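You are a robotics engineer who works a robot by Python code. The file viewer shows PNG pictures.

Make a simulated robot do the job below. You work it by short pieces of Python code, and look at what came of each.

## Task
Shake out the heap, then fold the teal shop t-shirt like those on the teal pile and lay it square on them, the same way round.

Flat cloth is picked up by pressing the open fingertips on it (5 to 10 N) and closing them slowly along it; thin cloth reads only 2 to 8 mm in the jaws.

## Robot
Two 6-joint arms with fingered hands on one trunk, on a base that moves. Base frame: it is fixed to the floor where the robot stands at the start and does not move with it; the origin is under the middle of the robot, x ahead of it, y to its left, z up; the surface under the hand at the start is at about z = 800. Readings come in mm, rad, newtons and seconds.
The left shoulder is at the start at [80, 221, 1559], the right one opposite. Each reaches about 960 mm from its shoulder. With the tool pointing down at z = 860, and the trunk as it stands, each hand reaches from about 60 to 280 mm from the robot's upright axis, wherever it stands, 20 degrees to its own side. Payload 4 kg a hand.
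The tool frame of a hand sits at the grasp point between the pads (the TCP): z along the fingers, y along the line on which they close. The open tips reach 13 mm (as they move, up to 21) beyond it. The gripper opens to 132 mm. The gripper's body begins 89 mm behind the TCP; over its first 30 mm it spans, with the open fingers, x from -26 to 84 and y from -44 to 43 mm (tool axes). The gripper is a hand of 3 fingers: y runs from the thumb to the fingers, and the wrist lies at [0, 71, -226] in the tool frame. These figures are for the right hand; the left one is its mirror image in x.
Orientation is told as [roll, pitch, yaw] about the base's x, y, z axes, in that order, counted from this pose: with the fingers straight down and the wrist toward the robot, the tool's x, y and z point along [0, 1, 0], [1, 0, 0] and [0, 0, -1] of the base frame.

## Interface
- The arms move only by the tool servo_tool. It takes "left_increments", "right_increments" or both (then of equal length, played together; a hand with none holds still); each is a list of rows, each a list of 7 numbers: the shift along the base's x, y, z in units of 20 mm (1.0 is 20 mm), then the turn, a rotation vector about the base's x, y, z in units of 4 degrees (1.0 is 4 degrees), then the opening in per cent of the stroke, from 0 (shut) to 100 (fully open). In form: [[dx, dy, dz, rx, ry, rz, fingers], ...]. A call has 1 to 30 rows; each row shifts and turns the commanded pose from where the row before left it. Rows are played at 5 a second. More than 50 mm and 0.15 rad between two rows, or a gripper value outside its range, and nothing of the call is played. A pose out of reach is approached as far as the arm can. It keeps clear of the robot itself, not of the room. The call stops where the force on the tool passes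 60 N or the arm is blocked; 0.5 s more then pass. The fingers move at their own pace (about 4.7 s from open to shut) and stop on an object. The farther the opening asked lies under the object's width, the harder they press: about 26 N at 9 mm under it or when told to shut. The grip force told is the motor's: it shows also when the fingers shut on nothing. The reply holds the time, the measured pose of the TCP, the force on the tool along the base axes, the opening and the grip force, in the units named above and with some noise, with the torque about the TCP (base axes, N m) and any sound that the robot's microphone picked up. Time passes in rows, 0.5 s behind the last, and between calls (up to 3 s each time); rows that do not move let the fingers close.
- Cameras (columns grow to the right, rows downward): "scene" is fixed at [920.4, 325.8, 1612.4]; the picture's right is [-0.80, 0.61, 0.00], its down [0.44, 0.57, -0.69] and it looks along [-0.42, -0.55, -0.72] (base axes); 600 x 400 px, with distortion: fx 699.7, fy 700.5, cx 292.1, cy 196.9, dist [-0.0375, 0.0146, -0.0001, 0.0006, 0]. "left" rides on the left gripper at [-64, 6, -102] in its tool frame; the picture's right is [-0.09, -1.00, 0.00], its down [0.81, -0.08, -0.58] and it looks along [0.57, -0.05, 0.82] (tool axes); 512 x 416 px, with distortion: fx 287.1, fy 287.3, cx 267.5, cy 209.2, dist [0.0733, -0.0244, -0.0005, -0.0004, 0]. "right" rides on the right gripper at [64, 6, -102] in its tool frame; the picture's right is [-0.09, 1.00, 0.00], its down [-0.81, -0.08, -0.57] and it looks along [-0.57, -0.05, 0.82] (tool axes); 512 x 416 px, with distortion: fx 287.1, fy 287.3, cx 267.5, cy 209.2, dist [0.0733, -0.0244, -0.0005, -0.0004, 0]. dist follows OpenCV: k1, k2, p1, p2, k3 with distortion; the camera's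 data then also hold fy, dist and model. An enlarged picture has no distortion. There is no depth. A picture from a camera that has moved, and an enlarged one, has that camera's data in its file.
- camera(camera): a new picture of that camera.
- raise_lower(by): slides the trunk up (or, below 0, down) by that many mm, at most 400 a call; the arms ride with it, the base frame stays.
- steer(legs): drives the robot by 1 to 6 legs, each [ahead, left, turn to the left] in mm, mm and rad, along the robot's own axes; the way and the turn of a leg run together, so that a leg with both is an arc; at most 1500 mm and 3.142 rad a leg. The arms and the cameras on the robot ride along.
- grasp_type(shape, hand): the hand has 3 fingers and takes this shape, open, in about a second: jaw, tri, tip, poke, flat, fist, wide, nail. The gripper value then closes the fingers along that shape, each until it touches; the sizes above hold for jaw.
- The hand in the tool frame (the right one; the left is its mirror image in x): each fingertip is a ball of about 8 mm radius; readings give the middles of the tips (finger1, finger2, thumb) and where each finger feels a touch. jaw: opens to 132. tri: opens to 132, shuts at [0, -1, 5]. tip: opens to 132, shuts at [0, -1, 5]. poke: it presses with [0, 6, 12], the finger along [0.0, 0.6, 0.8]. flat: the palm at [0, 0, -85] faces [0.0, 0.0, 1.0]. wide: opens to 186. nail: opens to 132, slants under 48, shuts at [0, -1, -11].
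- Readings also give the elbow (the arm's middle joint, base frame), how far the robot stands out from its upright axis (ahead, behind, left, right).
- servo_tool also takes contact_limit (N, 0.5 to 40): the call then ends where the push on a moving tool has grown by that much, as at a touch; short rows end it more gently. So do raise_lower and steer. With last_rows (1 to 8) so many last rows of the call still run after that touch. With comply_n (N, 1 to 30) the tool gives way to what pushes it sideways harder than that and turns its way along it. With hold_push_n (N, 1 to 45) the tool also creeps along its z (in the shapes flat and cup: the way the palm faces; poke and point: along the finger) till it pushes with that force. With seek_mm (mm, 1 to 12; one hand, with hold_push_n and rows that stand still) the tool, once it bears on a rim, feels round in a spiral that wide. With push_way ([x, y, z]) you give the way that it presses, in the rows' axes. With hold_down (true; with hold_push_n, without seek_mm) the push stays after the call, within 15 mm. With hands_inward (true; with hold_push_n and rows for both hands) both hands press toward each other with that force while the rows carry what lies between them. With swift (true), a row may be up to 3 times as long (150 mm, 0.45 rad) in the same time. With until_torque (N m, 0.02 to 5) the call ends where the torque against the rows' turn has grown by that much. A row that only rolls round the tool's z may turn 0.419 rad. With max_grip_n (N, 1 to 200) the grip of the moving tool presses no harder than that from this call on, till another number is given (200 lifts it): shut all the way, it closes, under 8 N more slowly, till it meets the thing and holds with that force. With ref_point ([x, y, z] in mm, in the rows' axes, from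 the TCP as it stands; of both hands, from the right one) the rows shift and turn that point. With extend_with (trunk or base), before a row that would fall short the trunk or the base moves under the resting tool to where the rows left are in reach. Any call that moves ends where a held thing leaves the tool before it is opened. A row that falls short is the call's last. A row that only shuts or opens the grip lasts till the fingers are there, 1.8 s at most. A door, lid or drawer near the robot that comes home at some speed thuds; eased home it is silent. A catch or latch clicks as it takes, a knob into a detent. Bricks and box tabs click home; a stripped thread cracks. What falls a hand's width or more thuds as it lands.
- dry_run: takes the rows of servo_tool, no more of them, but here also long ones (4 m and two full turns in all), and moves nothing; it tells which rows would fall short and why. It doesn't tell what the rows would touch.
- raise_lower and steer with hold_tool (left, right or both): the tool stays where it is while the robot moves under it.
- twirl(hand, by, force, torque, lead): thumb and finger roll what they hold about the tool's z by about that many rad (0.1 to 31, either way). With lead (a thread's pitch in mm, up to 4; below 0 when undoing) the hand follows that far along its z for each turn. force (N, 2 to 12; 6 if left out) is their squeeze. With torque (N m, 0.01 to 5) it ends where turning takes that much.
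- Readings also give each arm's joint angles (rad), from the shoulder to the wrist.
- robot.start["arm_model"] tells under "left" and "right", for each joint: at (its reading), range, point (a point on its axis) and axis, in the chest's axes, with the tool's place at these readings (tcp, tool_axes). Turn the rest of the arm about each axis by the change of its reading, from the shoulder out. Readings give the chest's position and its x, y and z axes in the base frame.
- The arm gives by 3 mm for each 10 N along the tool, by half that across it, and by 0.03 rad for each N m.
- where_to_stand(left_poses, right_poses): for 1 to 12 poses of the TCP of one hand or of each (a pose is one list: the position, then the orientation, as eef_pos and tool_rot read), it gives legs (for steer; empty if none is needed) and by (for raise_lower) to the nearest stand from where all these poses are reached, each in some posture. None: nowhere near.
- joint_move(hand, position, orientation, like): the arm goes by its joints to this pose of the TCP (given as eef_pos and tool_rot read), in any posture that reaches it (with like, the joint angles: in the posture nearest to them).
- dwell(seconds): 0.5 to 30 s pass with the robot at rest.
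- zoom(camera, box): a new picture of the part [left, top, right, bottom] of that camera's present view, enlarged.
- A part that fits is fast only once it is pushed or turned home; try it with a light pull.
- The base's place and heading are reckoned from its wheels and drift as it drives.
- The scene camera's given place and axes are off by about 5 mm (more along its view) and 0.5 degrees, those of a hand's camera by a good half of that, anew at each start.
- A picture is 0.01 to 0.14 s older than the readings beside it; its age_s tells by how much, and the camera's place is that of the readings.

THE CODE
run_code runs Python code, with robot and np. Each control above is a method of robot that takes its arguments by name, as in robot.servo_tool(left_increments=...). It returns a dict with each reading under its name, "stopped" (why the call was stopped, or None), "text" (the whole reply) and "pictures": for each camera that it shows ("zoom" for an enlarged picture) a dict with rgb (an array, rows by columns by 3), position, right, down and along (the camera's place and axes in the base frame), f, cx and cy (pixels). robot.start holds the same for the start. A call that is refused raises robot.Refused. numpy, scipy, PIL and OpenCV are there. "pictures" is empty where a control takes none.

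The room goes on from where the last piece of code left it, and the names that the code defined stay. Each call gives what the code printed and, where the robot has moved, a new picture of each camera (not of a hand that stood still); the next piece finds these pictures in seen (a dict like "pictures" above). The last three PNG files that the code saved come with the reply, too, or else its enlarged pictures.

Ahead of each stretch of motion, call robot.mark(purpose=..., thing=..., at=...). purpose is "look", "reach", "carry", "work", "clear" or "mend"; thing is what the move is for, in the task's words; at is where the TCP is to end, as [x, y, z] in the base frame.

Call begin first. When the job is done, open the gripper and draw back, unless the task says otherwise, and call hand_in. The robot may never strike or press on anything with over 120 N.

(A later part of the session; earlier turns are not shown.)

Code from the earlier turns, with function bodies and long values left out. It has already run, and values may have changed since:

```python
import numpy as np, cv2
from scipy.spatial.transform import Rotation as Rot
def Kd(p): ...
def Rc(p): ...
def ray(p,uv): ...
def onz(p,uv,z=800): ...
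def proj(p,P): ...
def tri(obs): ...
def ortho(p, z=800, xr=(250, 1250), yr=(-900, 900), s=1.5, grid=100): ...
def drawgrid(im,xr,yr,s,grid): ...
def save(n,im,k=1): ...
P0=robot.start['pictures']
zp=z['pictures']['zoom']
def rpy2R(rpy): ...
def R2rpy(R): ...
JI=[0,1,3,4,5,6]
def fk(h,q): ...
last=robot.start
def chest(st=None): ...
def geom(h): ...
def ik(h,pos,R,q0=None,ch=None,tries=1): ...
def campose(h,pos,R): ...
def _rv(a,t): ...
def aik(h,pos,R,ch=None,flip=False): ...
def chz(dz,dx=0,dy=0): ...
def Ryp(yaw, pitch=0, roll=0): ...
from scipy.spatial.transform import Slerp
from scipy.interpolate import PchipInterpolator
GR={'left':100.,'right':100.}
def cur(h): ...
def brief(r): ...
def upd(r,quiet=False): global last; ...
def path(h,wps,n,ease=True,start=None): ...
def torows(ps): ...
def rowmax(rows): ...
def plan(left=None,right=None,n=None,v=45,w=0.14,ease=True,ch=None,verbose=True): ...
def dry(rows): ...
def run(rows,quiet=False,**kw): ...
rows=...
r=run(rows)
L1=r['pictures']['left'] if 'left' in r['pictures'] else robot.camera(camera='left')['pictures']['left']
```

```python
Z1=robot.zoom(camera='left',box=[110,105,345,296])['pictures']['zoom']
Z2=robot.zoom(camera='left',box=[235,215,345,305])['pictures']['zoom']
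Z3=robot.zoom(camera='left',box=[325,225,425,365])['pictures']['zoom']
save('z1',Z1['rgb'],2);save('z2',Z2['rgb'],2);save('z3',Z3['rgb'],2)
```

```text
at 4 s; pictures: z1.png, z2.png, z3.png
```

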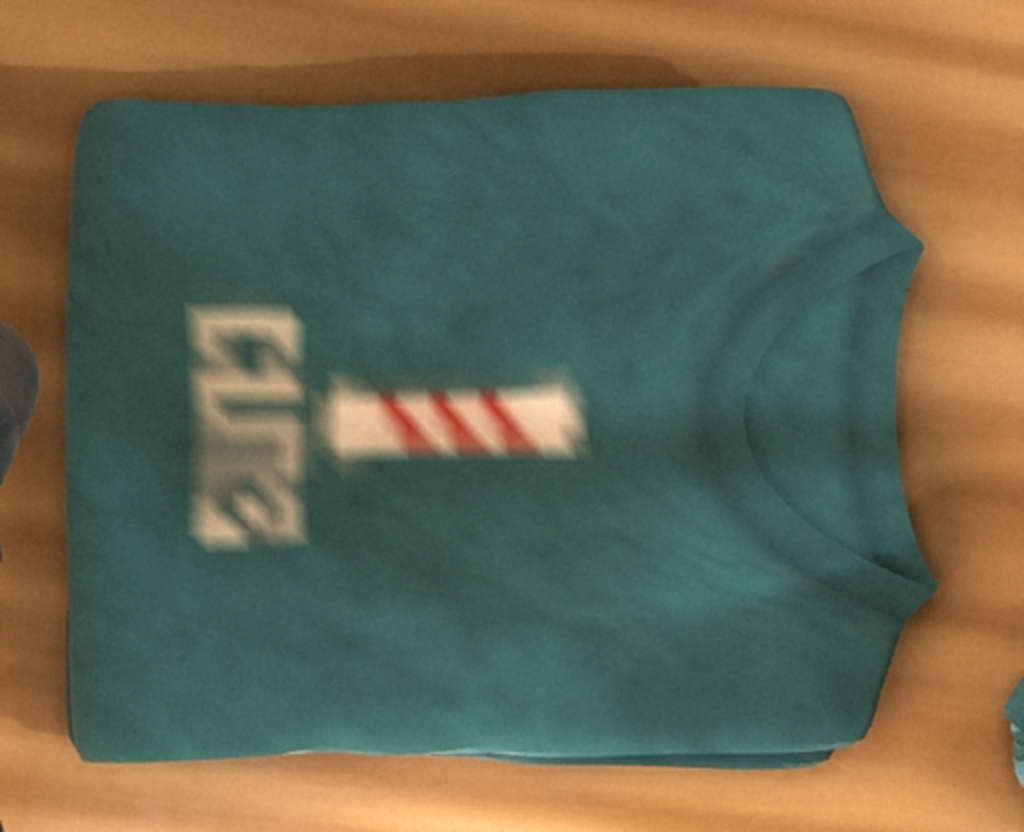

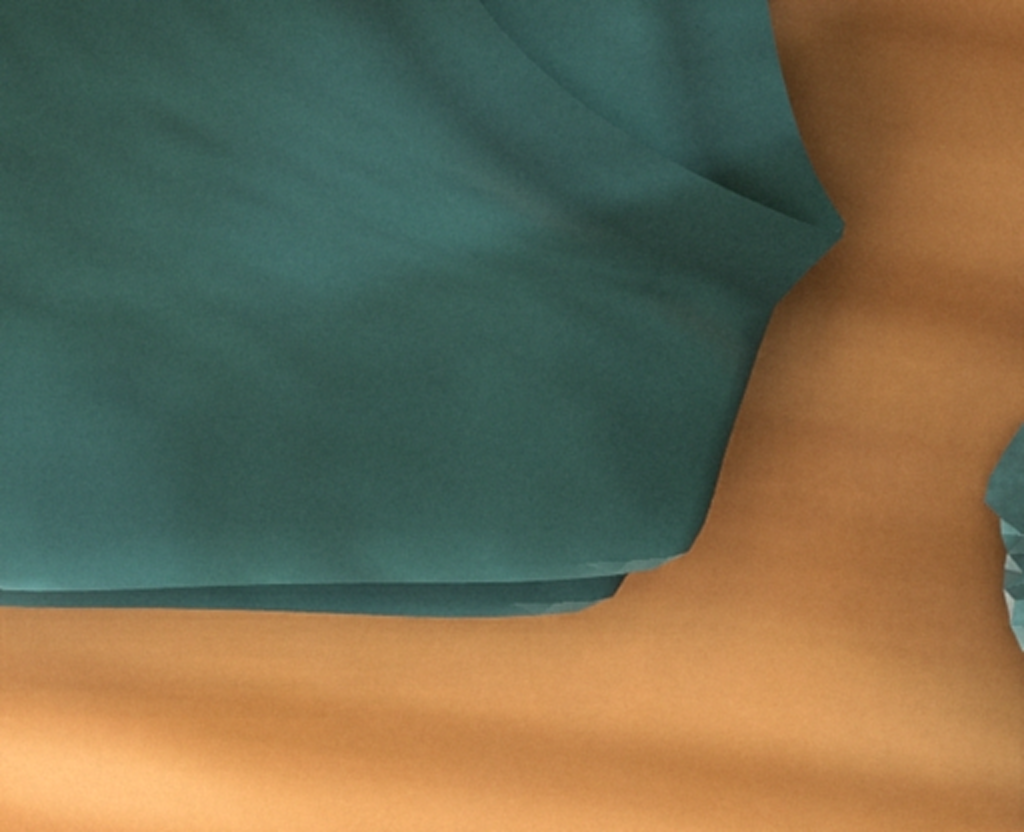

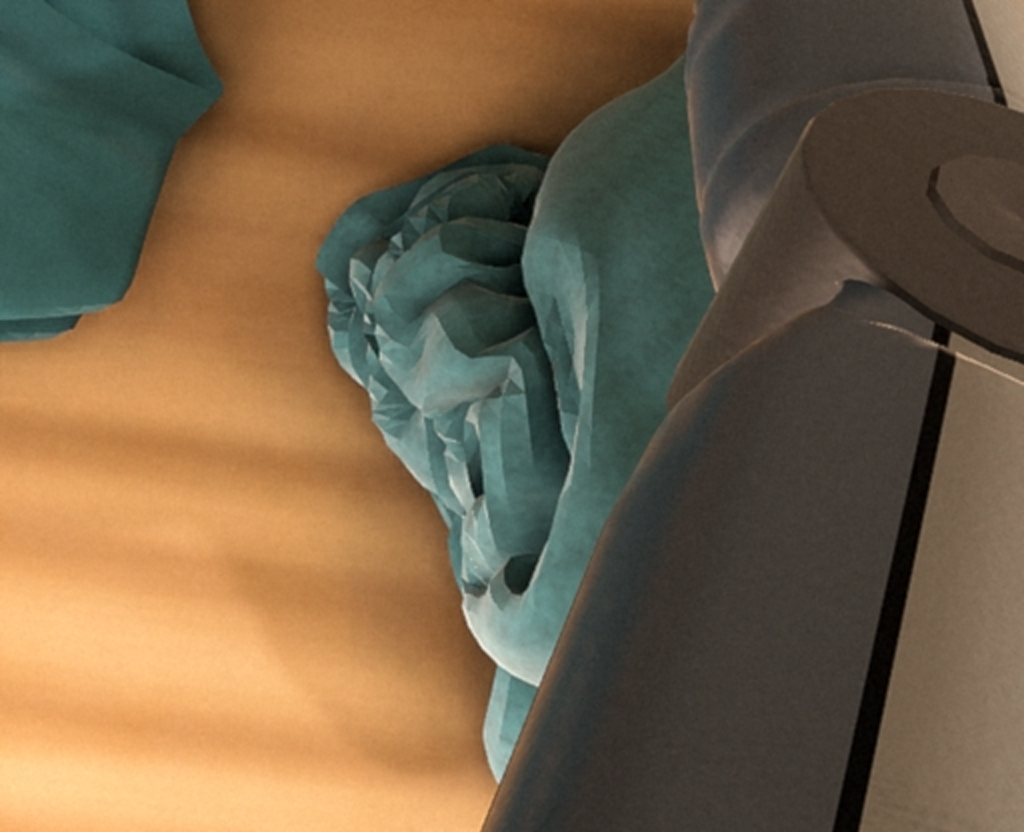

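```python
def sweep(pa,pb,xr,yr,zs,s=1.0):
    out=[]
    for z in zs:
        a=ortho(pa,z,xr,yr,s,0).astype(float); b=ortho(pb,z,xr,yr,s,0).astype(float)
        a=a[...,0]/(a.sum(2)+1); b=b[...,0]/(b.sum(2)+1)
        a-=a.mean(); b-=b.mean(); out.append((a*b).sum()/np.sqrt((a*a).sum()*(b*b).sum()))
    return np.array(out)
zs=np.arange(800,880,3)
o=sweep(P0['left'],Z1,(665,725),(300,400),zs); print(zs[o.argmax()],o.round(2))
zp_=zs[o.argmax()]
pts={'botfar':(82,100),'shfar':(848,92),'colfar':(923,245),'colnear':(937,585),'shnear':(868,738),'botnear':(75,760),'neckfront':(745,415),'neckback':(897,415),'poletop':(585,420),'polebot':(320,425),'textbot':(190,428)}
print(Z1['rgb'].shape)
PILE={k:onz(Z1,[v[0]/2,v[1]/2],zp_) for k,v in pts.items()}
for k,v in PILE.items(): print(k,v.round())
print(tri([(Z1,(75/2,760/2)),(P0['left'],(265,283))]))
a=ortho(P0['left'],zp_,(550,950),(30,500),0.7,50); b=ortho(Z1,zp_,(550,950),(30,500),0.7,50)
save('cmp',np.hstack([a,b]))
```

```text
821 [ 0.47  0.55  0.64  0.74  0.84  0.91  0.97  0.99  0.97  0.93  0.86  0.78
  0.69  0.6   0.51  0.39  0.2   0.02 -0.11 -0.22 -0.32 -0.42 -0.5  -0.56
 -0.62 -0.67 -0.69]
(416, 512, 3)
botfar [856. 438. 821.]
shfar [888. 120. 821.]
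colfar [825.  83. 821.]
colnear [681.  67. 821.]
shnear [615.  92. 821.]
botnear [586. 417. 821.]
neckfront [747. 154. 821.]
neckback [752.  89. 821.]
poletop [740. 221. 821.]
polebot [729. 330. 821.]
textbot [724. 383. 821.]
(array([585.29629514, 416.91714828, 820.93229157]), [array([-0.2,  0.5]), array([-0.3, -0.1])])
at 4 s; pictures: cmp.png
```

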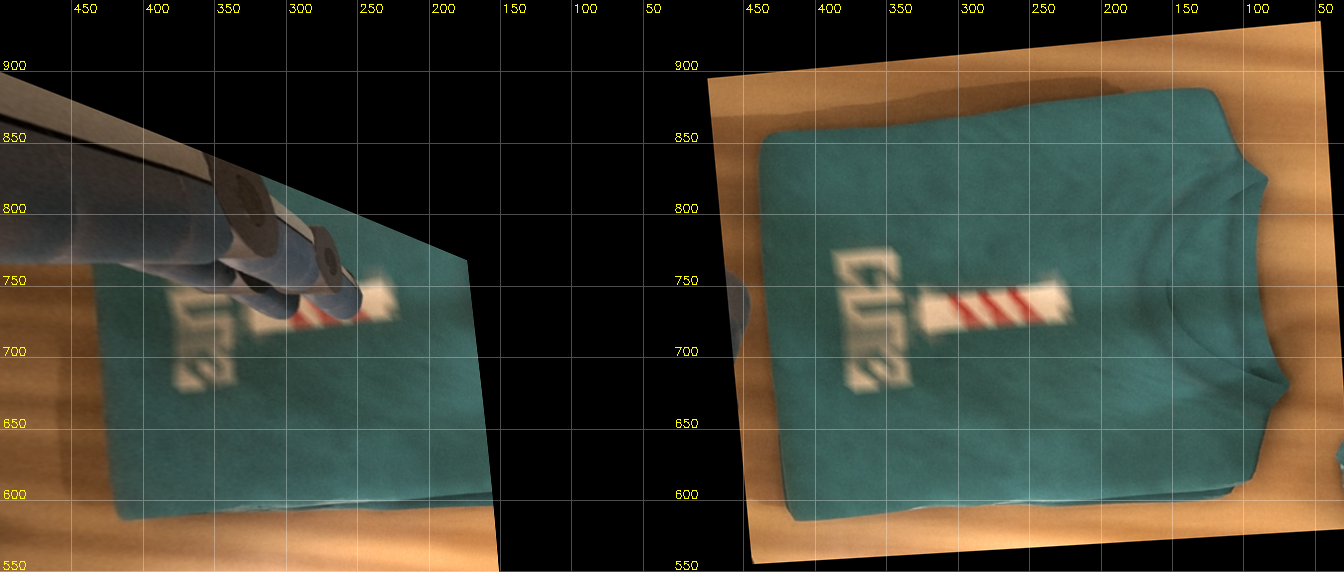

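```python
print(tri([(zp,(685/1.5,280/1.5)),(Z3,(520/2,573/2))]))
print(tri([(zp,(567/1.5,378/1.5)),(Z3,(508/2,358/2))]))
print('cart',onz(P0['scene'],[[8,108],[28,78]],0))
rows=plan(right=[([605,-205,975],Ryp(-0.3,-0.3),100),([600,-150,1020],Ryp(-1.0,-0.5),100),([590,-110,1030],Ryp(-1.57,-0.55),100)])
r=robot.dry_run(right_increments=rows['right']); print(r['text'])
```

```text
(array([590.0731484 ,  36.8414586 , 981.12569792]), [array([1.7, 2.4]), array([3.1, 0.4])])
(array([631.82903865,  33.41061524, 962.17668012]), [array([2.3, 3.1]), array([3.9, 0.3])])
cart [[  541.22018618 -1891.81700117     0.        ]
 [  410.78899721 -2020.53861377     0.        ]]
right n 15 max [14.31  0.13] min margin -0.04 at 1 end 0.75
right hand would fall short: row 2, 3, 4, 5, 6, 7, 8, 9 (row 2: joint 5 at its end (1 is at the shoulder); short by 8.0 mm and 0.087 rad; another posture of the arm reaches the last pose; with extend_with the robot looks for a place from which the rows are in reach)
right fingertips at the last pose, as now bent (base frame): [[601.0, -184.0, 1033.0], [580.0, -184.0, 1021.0], [590.0, -35.0, 1027.0]]
at 4 s; pictures: scene
```

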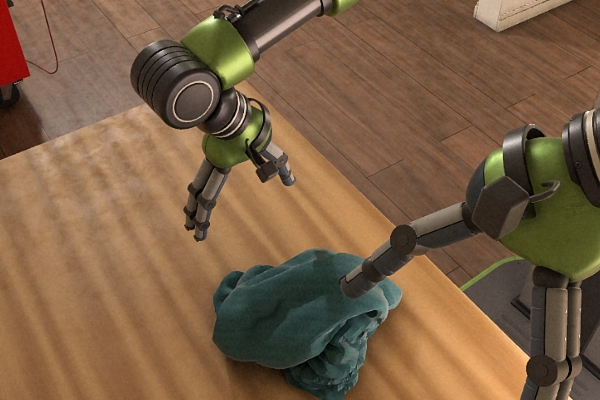

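```python
rows=plan(right=[([625,-208,955],Ryp(-0.3,-0.25),100),([615,-160,1000],Ryp(-1.0,-0.5),100),([590,-110,1030],Ryp(-1.57,-0.55),100)])
r=robot.dry_run(right_increments=rows['right']); print(r['text'])
if 'every row' in r['text']:
    robot.mark(purpose='reach',thing='the heap',at=[590,-110,1030])
    r=run(rows)
    R1=robot.camera(camera='right')['pictures']['right']
    Zr=robot.zoom(camera='right',box=[110,60,430,360])['pictures']['zoom']
    save('z1',Zr['rgb'],2)
```

```text
right n 15 max [15.27  0.13] min margin 0.02 at 0 end 0.75
every row is in reach
right fingertips at the last pose, as now bent (base frame): [[601.0, -184.0, 1033.0], [580.0, -184.0, 1021.0], [590.0, -35.0, 1027.0]]
t 8.5 stopped None
  left [718.4, 200.3, 1231.2] [-0.651, -0.005, 1.569] F [1.9, 0.7, -0.5] w 131.8 gf 0.0
  right [587.7, -110.4, 1030.6] [0.548, -0.005, -1.567] F [0.5, 1.0, 0.6] w 131.8 gf 0.0
  base [-2.1, -1.0, -0.002] chest [4.0, 0.3, 1558.6]
   right joints allow a turn about the tool's z of: [1.222, -4.887]
at 9 s; pictures: scene, right, z1.png
```

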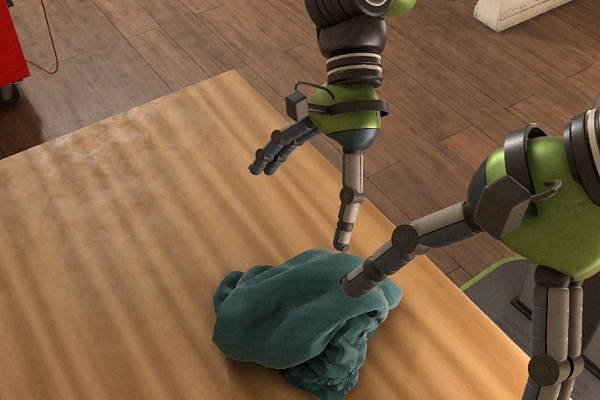

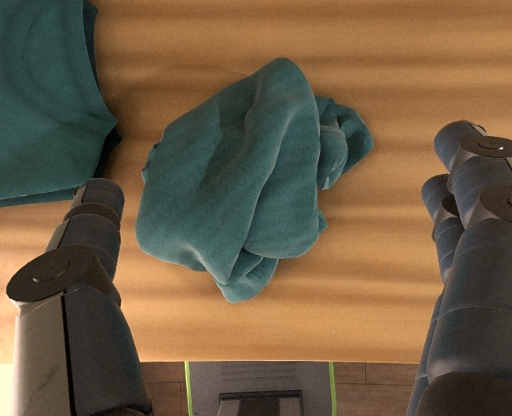

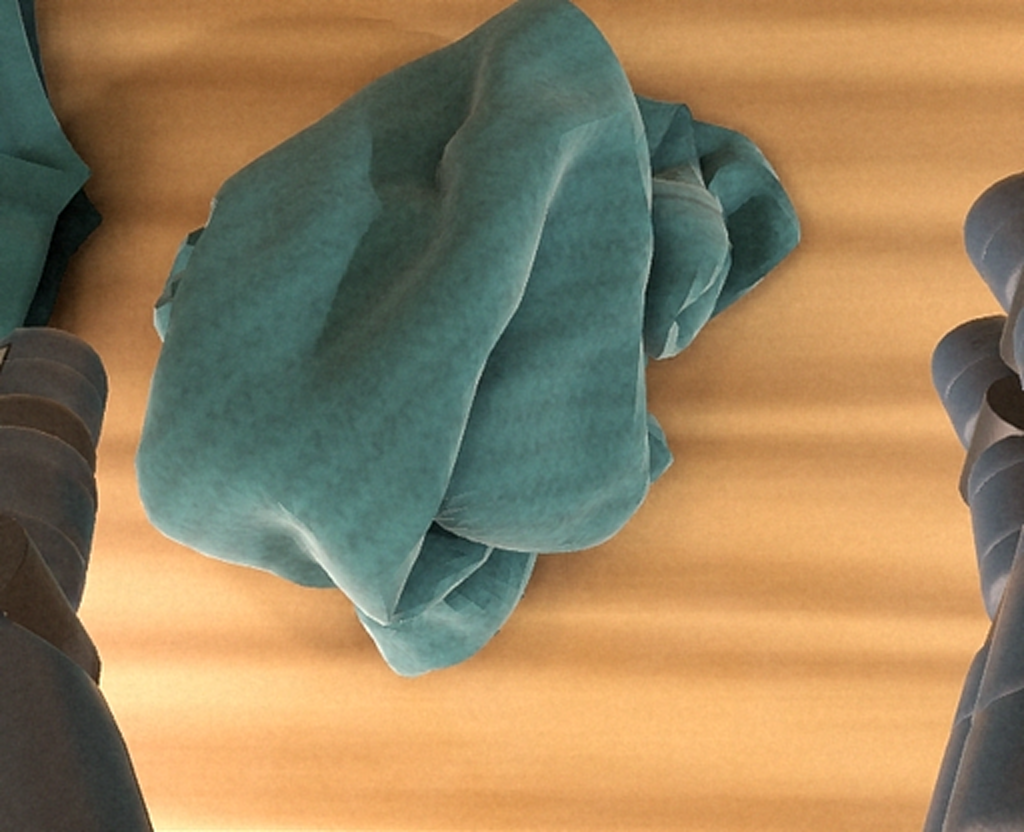

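```python
Za=robot.zoom(camera='right',box=[180,210,300,310])['pictures']['zoom']
Zb=robot.zoom(camera='right',box=[240,50,380,170])['pictures']['zoom']
save('z1',Za['rgb'],2);save('z2',Zb['rgb'],2)
print(Zr['rgb'].shape,Za['rgb'].shape)
print(tri([(zp,(686/1.5,92/1.5)),(Zr,(388/2,622/2))]))
print(tri([(zp,(790/1.5,205/1.5)),(Zr,(410/2,675/2))]))
print(tri([(zp,(108/1.5,372/1.5)),(Zr,(550/2,0/2))]))
print(tri([(zp,(355/1.5,240/1.5)),(Zr,(445/2,160/2))]))
print(tri([(zp,(515/1.5,215/1.5)),(Zr,(318/2,365/2))]))
print(tri([(zp,(555/1.5,65/1.5)),(Zr,(436/2,520/2))]))
print(tri([(zp,(190/1.5,188/1.5)),(Zr,(600/2,122/2))]))
```

```text
(416, 512, 3) (416, 512, 3)
(array([505.3089259 , -59.5897079 , 907.03365328]), [array([-13. ,   6.3]), array([-4. , 12.3])])
(array([450.20315812, -46.39975632, 807.46769411]), [array([-10.3,   5.9]), array([-2.2,  8.1])])
(array([ 712.89901038, -123.40110709,  852.41246061]), [array([-11.1,  -4.3]), array([-6.4,  7. ])])
(array([640.47190337, -83.98834214, 913.9627688 ]), [array([-23.4,  -3.9]), array([-13. ,  16.8])])
(array([589.64070002, -49.13222713, 919.4437379 ]), [array([-8.5,  1.5]), array([-3.6,  6.7])])
(array([544.95076046, -82.04376461, 933.16996259]), [array([-7.4,  2.3]), array([-2.9,  6.9])])
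(array([ 659.60226681, -137.80262638,  898.1853855 ]), [array([-2.3, -0.7]), array([-1.6,  1.6])])
at 9 s; pictures: z1.png, z2.png
```

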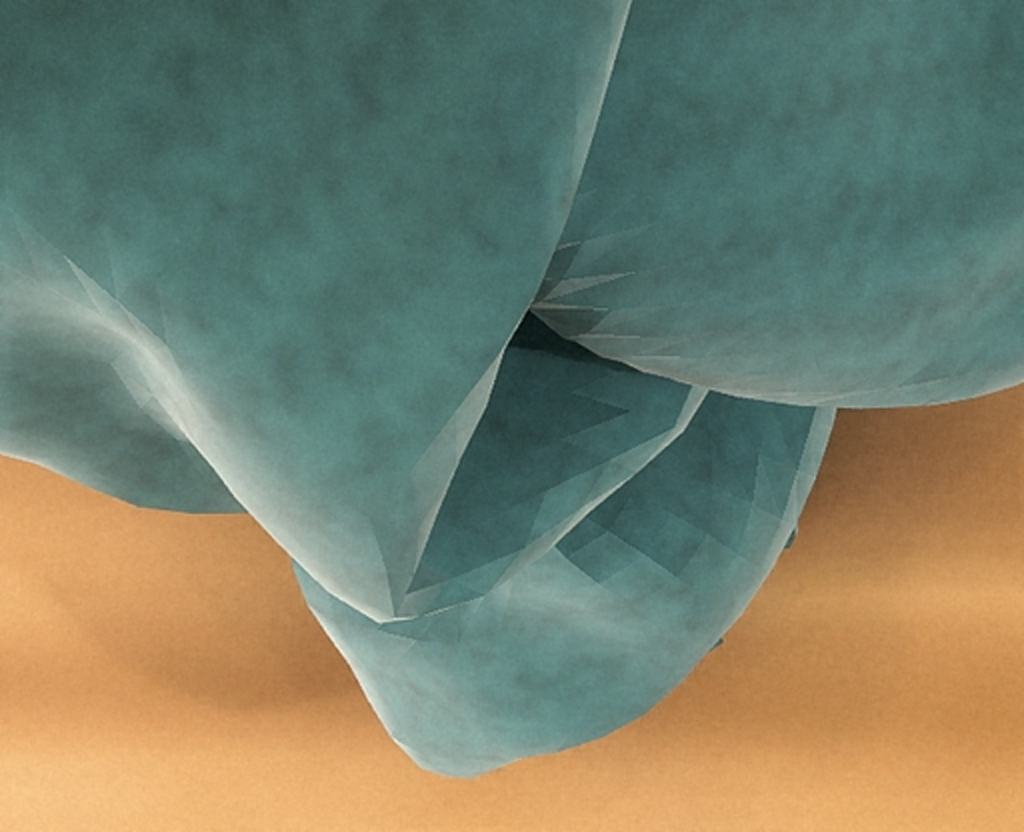

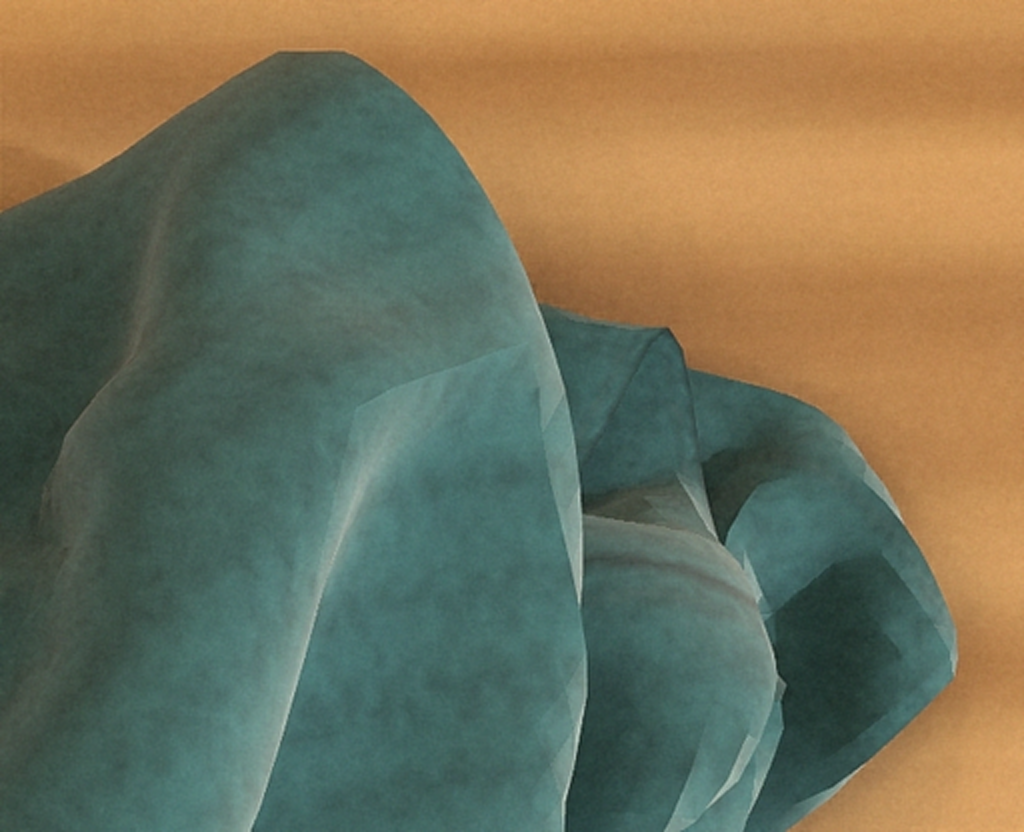

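```python
CT={}
for h in('left','right'):
    p=P0[h]; R00=rpy2R(robot.start[h+'_tool_rot']); t0=np.array(robot.start[h+'_eef_pos'])
    M=R00.T@Rc(p).T; u,s_,vt=np.linalg.svd(M)
    CT[h]=(R00.T@(p['position']-t0),u@vt)
def lookpose(h,cpos,target,roll):
    a=np.array(target,float)-cpos; a/=np.linalg.norm(a)
    rr=np.cross(a,[0,0,1.]); rr/=np.linalg.norm(rr); dd=np.cross(a,rr)
    C=_rv(a,roll)@np.array([rr,dd,a]).T
    R=C@CT[h][1].T
    return np.array(cpos)-R@CT[h][0],R
def Rdir(zdir,ydir):
    z=np.array(zdir,float); z/=np.linalg.norm(z); y=np.array(ydir,float); y=y-z*(y@z); y/=np.linalg.norm(y)
    return np.array([np.cross(y,z),y,z]).T
for cp in ([450,330,1450],[550,350,1400],[400,300,1350]):
    print(cp)
    for roll in np.arange(-3,3.1,0.5):
        p,R=lookpose('left',np.array(cp,float),[660,-260,1280],roll); m,q=aik('left',p,R)
        print('  ',roll,p.round(),R[:,2].round(2),round(m,2),q[JI].round(2),round(Rot.from_matrix(R@cur('left')[1].T).magnitude(),2))
for pos in ([660,-260,1300],[660,-260,1500],[660,-260,1650],[700,-260,1750]):
    for pitch in(-0.8,-1.1,-1.4):
        print(pos,pitch,aik('right',pos,Ryp(-1.57,pitch))[0].round(2))
```

```text
[450, 330, 1450]
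   -3.0 [ 489.  222. 1413.] [ 0.29 -0.58 -0.76] 0.07 [ 0.39  0.47  2.5   0.68 -1.92 -2.5 ] 2.02
   -2.5 [ 492.  223. 1414.] [ 0.55 -0.52 -0.66] -0.04 [ 0.46  0.23  2.61  0.83 -1.48 -2.92] 1.68
   -2.0 [ 494.  223. 1416.] [ 0.74 -0.51 -0.45] -0.01 [ 0.53  0.    2.58  1.26 -1.11  2.69] 1.41
   -1.5 [ 494.  222. 1419.] [ 0.81 -0.56 -0.18] 0.15 [ 0.57 -0.08  2.42  1.83 -1.12  1.89] 1.26
   -1.0 [ 494.  221. 1421.] [ 0.75 -0.66  0.09] 0.37 [ 0.57 -0.02  2.2   2.18 -1.42  1.32] 1.27
   -0.5 [ 492.  220. 1423.] [ 0.57 -0.78  0.27] 0.22 [ 0.54  0.13  1.98  2.32 -1.79  0.91] 1.44
   0.0 [ 490.  219. 1424.] [ 0.32 -0.89  0.34] -0.14 [ 0.5   0.3   1.8   2.3  -2.14  0.56] 1.73
   0.5 [ 487.  218. 1423.] [ 0.05 -0.96  0.27] -0.43 [ 0.46  0.47  1.69  2.13 -2.43  0.14] 2.07
   1.0 [ 485.  218. 1422.] [-0.16 -0.98  0.09] -0.61 [ 0.43  0.59  1.68  1.76 -2.61 -0.42] 2.45
   1.5 [ 484.  218. 1419.] [-0.27 -0.95 -0.17] -0.64 [ 0.4   0.67  1.78  1.29 -2.65 -1.06] 2.85
   2.0 [ 484.  219. 1416.] [-0.25 -0.86 -0.45] -0.55 [ 0.37  0.69  1.95  0.92 -2.56 -1.6 ] 3.02
   2.5 [ 485.  220. 1414.] [-0.1  -0.75 -0.66] -0.37 [ 0.36  0.66  2.17  0.73 -2.38 -1.99] 2.62
   3.0 [ 488.  222. 1413.] [ 0.14 -0.63 -0.76] -0.11 [ 0.37  0.56  2.39  0.67 -2.11 -2.31] 2.23
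[550, 350, 1400]
   -3.0 [ 571.  235. 1371.] [ 0.2  -0.67 -0.71] 0.27 [ 0.4   0.47  2.14  0.82 -1.66 -2.73] 1.95
   -2.5 [ 574.  235. 1372.] [ 0.47 -0.64 -0.61] -0.1 [ 0.45  0.28  2.23  1.06 -1.3   3.11] 1.65
   -2.0 [ 576.  235. 1375.] [ 0.65 -0.65 -0.39] 0.39 [ 0.49  0.14  2.18  1.52 -1.09  2.42] 1.42
   -1.5 [ 577.  235. 1377.] [ 0.71 -0.7  -0.12] 0.57 [ 0.5   0.12  2.    2.02 -1.22  1.7 ] 1.33
   -1.0 [ 576.  234. 1380.] [ 0.63 -0.76  0.15] 0.43 [ 0.48  0.21  1.75  2.29 -1.58  1.17] 1.39
   -0.5 [ 574.  233. 1382.] [ 0.43 -0.84  0.34] 0.02 [ 0.45  0.37  1.47  2.36 -1.99  0.75] 1.58
   0.0 [ 571.  233. 1383.] [ 0.16 -0.9   0.41] -0.36 [ 0.41  0.56  1.23  2.22 -2.37  0.29] 1.87
   0.5 [ 569.  232. 1382.] [-0.11 -0.93  0.34] -0.6 [ 0.38  0.72  1.08  1.79 -2.61 -0.39] 2.22
   1.0 [ 566.  232. 1380.] [-0.32 -0.93  0.15] -0.62 [ 0.35  0.82  1.09  1.23 -2.63 -1.15] 2.59
   1.5 [ 565.  232. 1378.] [-0.42 -0.9  -0.12] -0.51 [ 0.34  0.83  1.26  0.89 -2.51 -1.67] 2.98
   2.0 [ 566.  233. 1375.] [-0.38 -0.84 -0.39] -0.34 [ 0.33  0.79  1.52  0.75 -2.35 -2.01] 2.91
   2.5 [ 567.  234. 1373.] [-0.21 -0.77 -0.61] -0.12 [ 0.34  0.7   1.79  0.72 -2.13 -2.28] 2.52
   3.0 [ 570.  234. 1372.] [ 0.04 -0.7  -0.71] 0.16 [ 0.37  0.57  2.03  0.76 -1.85 -2.55] 2.15
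[400, 300, 1350]
   -3.0 [ 451.  192. 1331.] [ 0.39 -0.65 -0.66] -0.07 [ 0.4   0.    2.63  0.64 -1.55 -2.57] 2.15
   -2.5 [ 453.  193. 1332.] [ 0.63 -0.55 -0.55] -0.13 [ 0.42 -0.28  2.66  0.87 -1.03 -3.14] 1.83
   -2.0 [ 455.  194. 1334.] [ 0.81 -0.49 -0.33] 0.02 [ 0.46 -0.45  2.54  1.56 -0.8   2.18] 1.58
   -1.5 [ 456.  194. 1337.] [ 0.86 -0.5  -0.05] 0.22 [ 0.49 -0.44  2.34  2.12 -1.07  1.37] 1.42
   -1.0 [ 455.  193. 1339.] [ 0.8  -0.57  0.22] 0.44 [ 0.5  -0.31  2.12  2.31 -1.47  0.91] 1.41
   -0.5 [ 453.  192. 1341.] [ 0.62 -0.67  0.41] 0.15 [ 0.49 -0.13  1.93  2.31 -1.85  0.56] 1.53
   0.0 [ 451.  191. 1342.] [ 0.37 -0.8   0.48] -0.16 [ 0.48  0.05  1.79  2.19 -2.17  0.2 ] 1.77
   0.5 [ 448.  190. 1342.] [ 0.12 -0.9   0.41] -0.38 [ 0.46  0.2   1.74  1.93 -2.38 -0.24] 2.08
   1.0 [ 446.  189. 1340.] [-0.08 -0.97  0.22] -0.47 [ 0.44  0.3   1.8   1.57 -2.48 -0.74] 2.43
   1.5 [ 445.  189. 1337.] [-0.18 -0.98 -0.05] -0.45 [ 0.43  0.36  1.94  1.21 -2.46 -1.23] 2.8
   2.0 [ 446.  189. 1334.] [-0.14 -0.93 -0.33] -0.33 [ 0.41  0.36  2.14  0.93 -2.34 -1.65] 3.1
   2.5 [ 447.  190. 1332.] [ 0.01 -0.84 -0.55] -0.13 [ 0.4   0.29  2.36  0.74 -2.13 -2.  ] 2.72
   3.0 [ 449.  192. 1331.] [ 0.24 -0.71 -0.66] 0.01 [ 0.4   0.14  2.55  0.64 -1.81 -2.34] 2.35
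[660, -260, 1300] -0.8 0.28
[660, -260, 1300] -1.1 0.47
[660, -260, 1300] -1.4 0.51
[660, -260, 1500] -0.8 0.01
[660, -260, 1500] -1.1 0.24
[660, -260, 1500] -1.4 0.31
[660, -260, 1650] -0.8 -0.09
[660, -260, 1650] -1.1 0.1
[660, -260, 1650] -1.4 0.34
[700, -260, 1750] -0.8 -0.04
[700, -260, 1750] -1.1 0.12
[700, -260, 1750] -1.4 0.33
at 9 s; pictures: none, as the robot has not moved
```

```python
robot.mark(purpose='reach',thing='the heap',at=[595,-98,880])
rows=plan(right=[([595,-98,880],Ryp(-1.57,-0.45),75)],n=8)
r=run(rows,contact_limit=None) if False else run(rows)
def grip(hands,g,n=1,**kw):
    rows={h:[[0,0,0,0,0,0,float(x)] for x in np.linspace(GR[h],g,n+1)[1:]] for h in hands}
    return run(rows,**kw)
r=grip(['right'],0,3)
```

```text
right n 8 max [2.521e+01 2.000e-02] min margin 0.76 at 0 end 0.82
t 10.8 stopped None
  left [718.2, 200.4, 1231.2] [-0.651, -0.005, 1.569] F [2.0, 0.5, -0.7] w 131.8 gf 0.0
  right [594.5, -97.3, 880.9] [0.456, 0.002, -1.574] F [0.5, 1.2, 2.5] w 97.3 gf 4.0
  base [-2.1, -1.0, -0.002] chest [4.0, 0.4, 1558.6]
   right joints allow a turn about the tool's z of: [0.873, -4.712]
t 12.3 stopped None
  left [718.1, 200.5, 1231.3] [-0.651, -0.005, 1.569] F [2.1, 0.4, -0.6] w 131.8 gf 0.2
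  right [594.8, -97.6, 880.8] [0.456, 0.0, -1.574] F [0.9, 0.9, 1.8] w 19.6 gf 25.7
  base [-2.1, -1.0, -0.002] chest [4.2, 0.4, 1558.6]
   right joints allow a turn about the tool's z of: [0.873, -4.712] | left_mean force: [1.95, 0.54, -0.46] | right_mean force: [0.78, 1.14, 1.9]
at 12 s; pictures: scene, right
```

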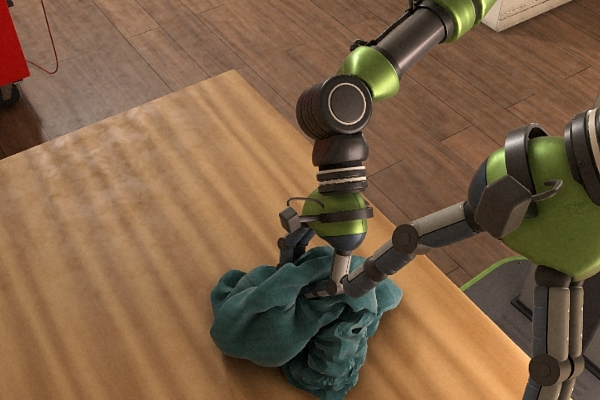

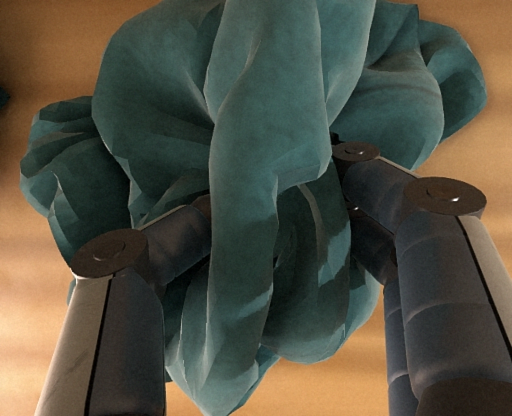

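```python
pL,RL=lookpose('left',np.array([520,360,1380.]),[560,-280,1260],-1.5)
print(pL,aik('left',pL,RL))
rows=plan(right=[([610,-150,1100],Ryp(-1.57,-0.7),0),([660,-280,1560],Ryp(-1.57,-1.25),0)],left=[(pL,RL,100)],v=42)
r=robot.dry_run(**{h+'_increments':rows[h] for h in rows}); print(r['text'])
if 'every row' in r['text']:
    robot.mark(purpose='work',thing='the heap (lift it to shake it out)',at=[660,-280,1560])
    r=run(rows)
```

```text
[ 533.12017492  242.11309    1358.03918352] (np.float64(0.5838787258475693), array([ 0.58154022,  0.07722279,  0.        ,  1.98175127,  2.11619819,
       -1.39226818,  1.73516668]))
left n 19 max [13.42  0.08] min margin 0.4 at 0 end 0.58
right n 19 max [41.61  0.05] min margin 0.3 at 16 end 0.3
every row is in reach
left fingertips at the last pose, as now bent (base frame): [[555.0, 262.0, 1290.0], [536.0, 248.0, 1284.0], [526.0, 220.0, 1431.0]]
right fingertips at the last pose, as now bent (base frame): [[668.0, -293.0, 1570.0], [660.0, -293.0, 1547.0], [659.0, -271.0, 1560.0]]
t 19.3 stopped None
  left [533.2, 240.4, 1359.1] [-1.15, 1.298, 1.082] F [4.8, -0.2, 0.4] w 131.8 gf 0.1
  right [660.5, -281.0, 1559.7] [1.239, 0.002, -1.569] F [1.1, 0.5, 0.7] w 16.8 gf 25.9
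  base [-2.1, -1.0, -0.002] chest [4.0, -0.2, 1558.6]
   left joints allow a turn about the tool's z of: [1.047, -1.047] | right joints allow a turn about the tool's z of: [1.396, -0.349]
at 19 s; pictures: scene, right, left
```

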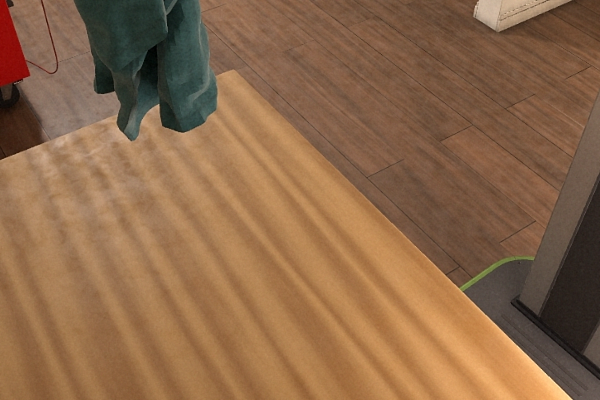

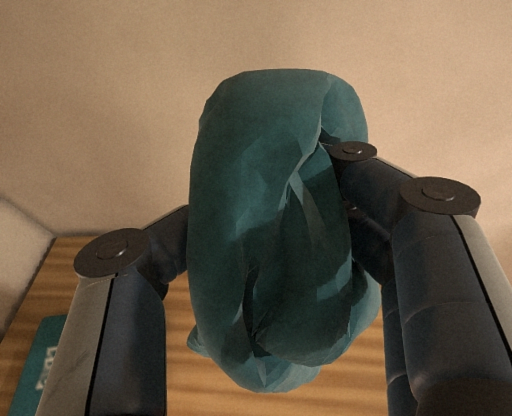

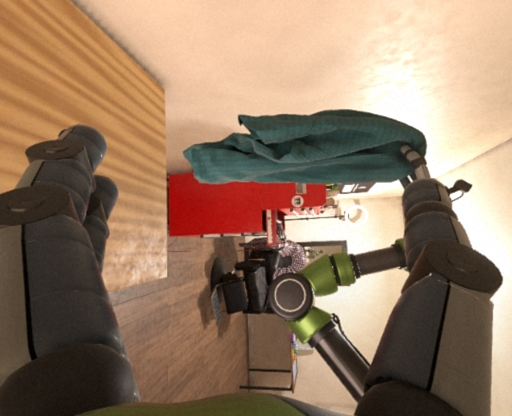

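```python
def zoom(c,box): return robot.zoom(camera=c,box=box)['pictures']['zoom']
def rot90(im,k=1): return np.ascontiguousarray(np.rot90(im,k))
A=zoom('left',[175,85,335,215]); B=zoom('left',[290,85,450,215]); C=zoom('scene',[50,0,260,150])
save('z1',rot90(A['rgb']),2);save('z2',rot90(B['rgb']),2);save('z3',C['rgb'],2)
```

```text
at 22 s; pictures: z1.png, z2.png, z3.png
```

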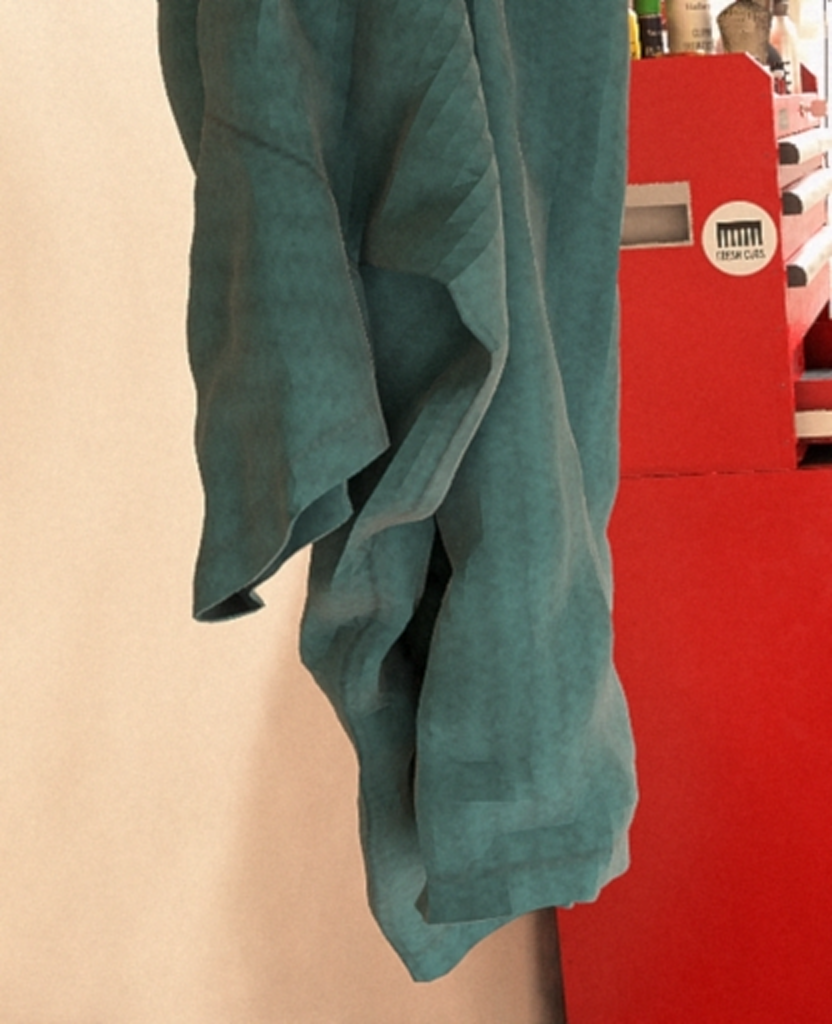

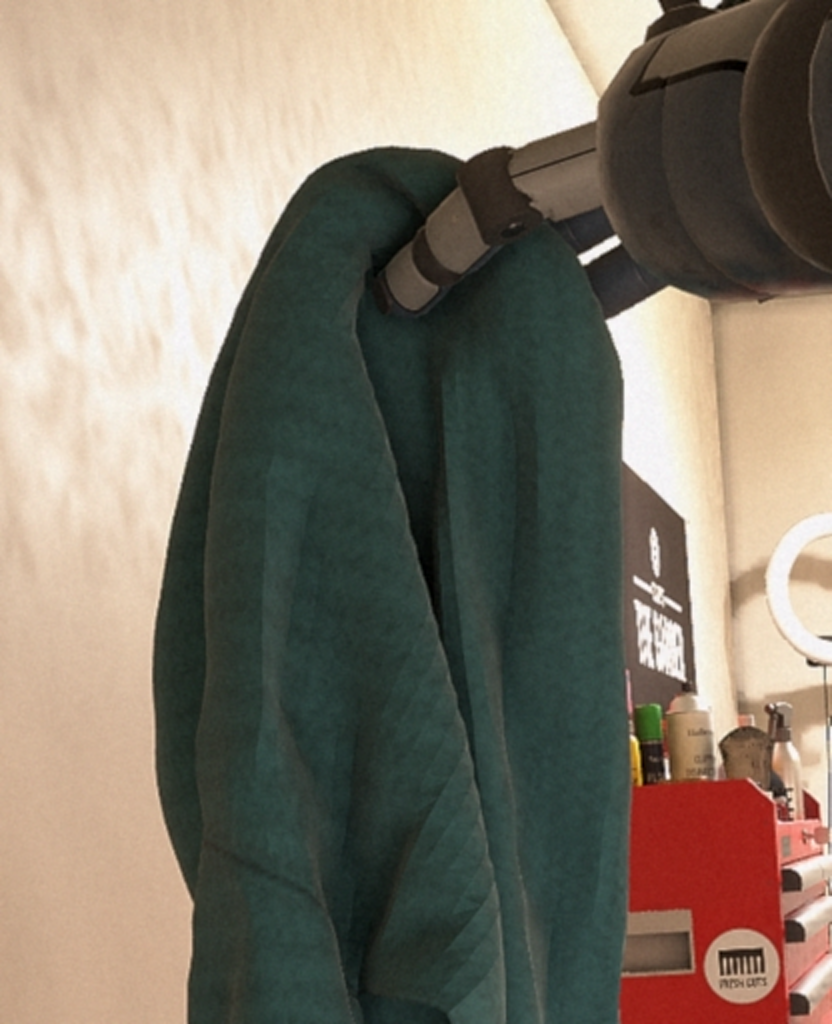

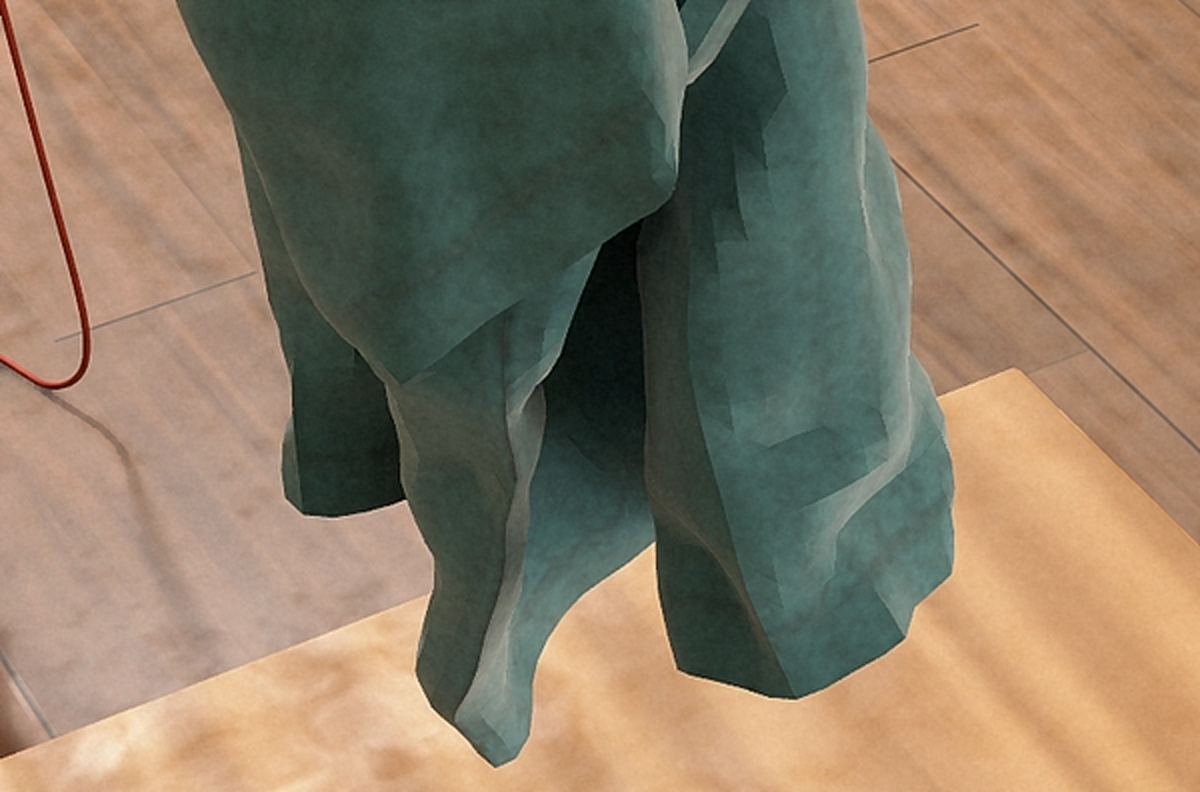

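```python
A1=zoom('left',[205,115,300,192]); A2=zoom('left',[240,95,335,172]); 
def enh(im,g=0.7):
    x=(im.astype(float)/255); m=(x[...,1]>x[...,0]*1.1)
    hi=np.percentile(x[...,1][m],99.5) if m.sum()>100 else 1
    return (np.clip(x/hi,0,1)**g*255).astype(np.uint8)
save('z1',rot90(enh(A1['rgb'],1)),2);save('z2',rot90(enh(A2['rgb'],1)),2)
Lh=robot.camera(camera='left')['pictures']['left']
save('z3',rot90(enh(Lh['rgb'][90:200,170:450],1)),4)
```

```text
at 22 s; pictures: z1.png, z2.png, z3.png
```

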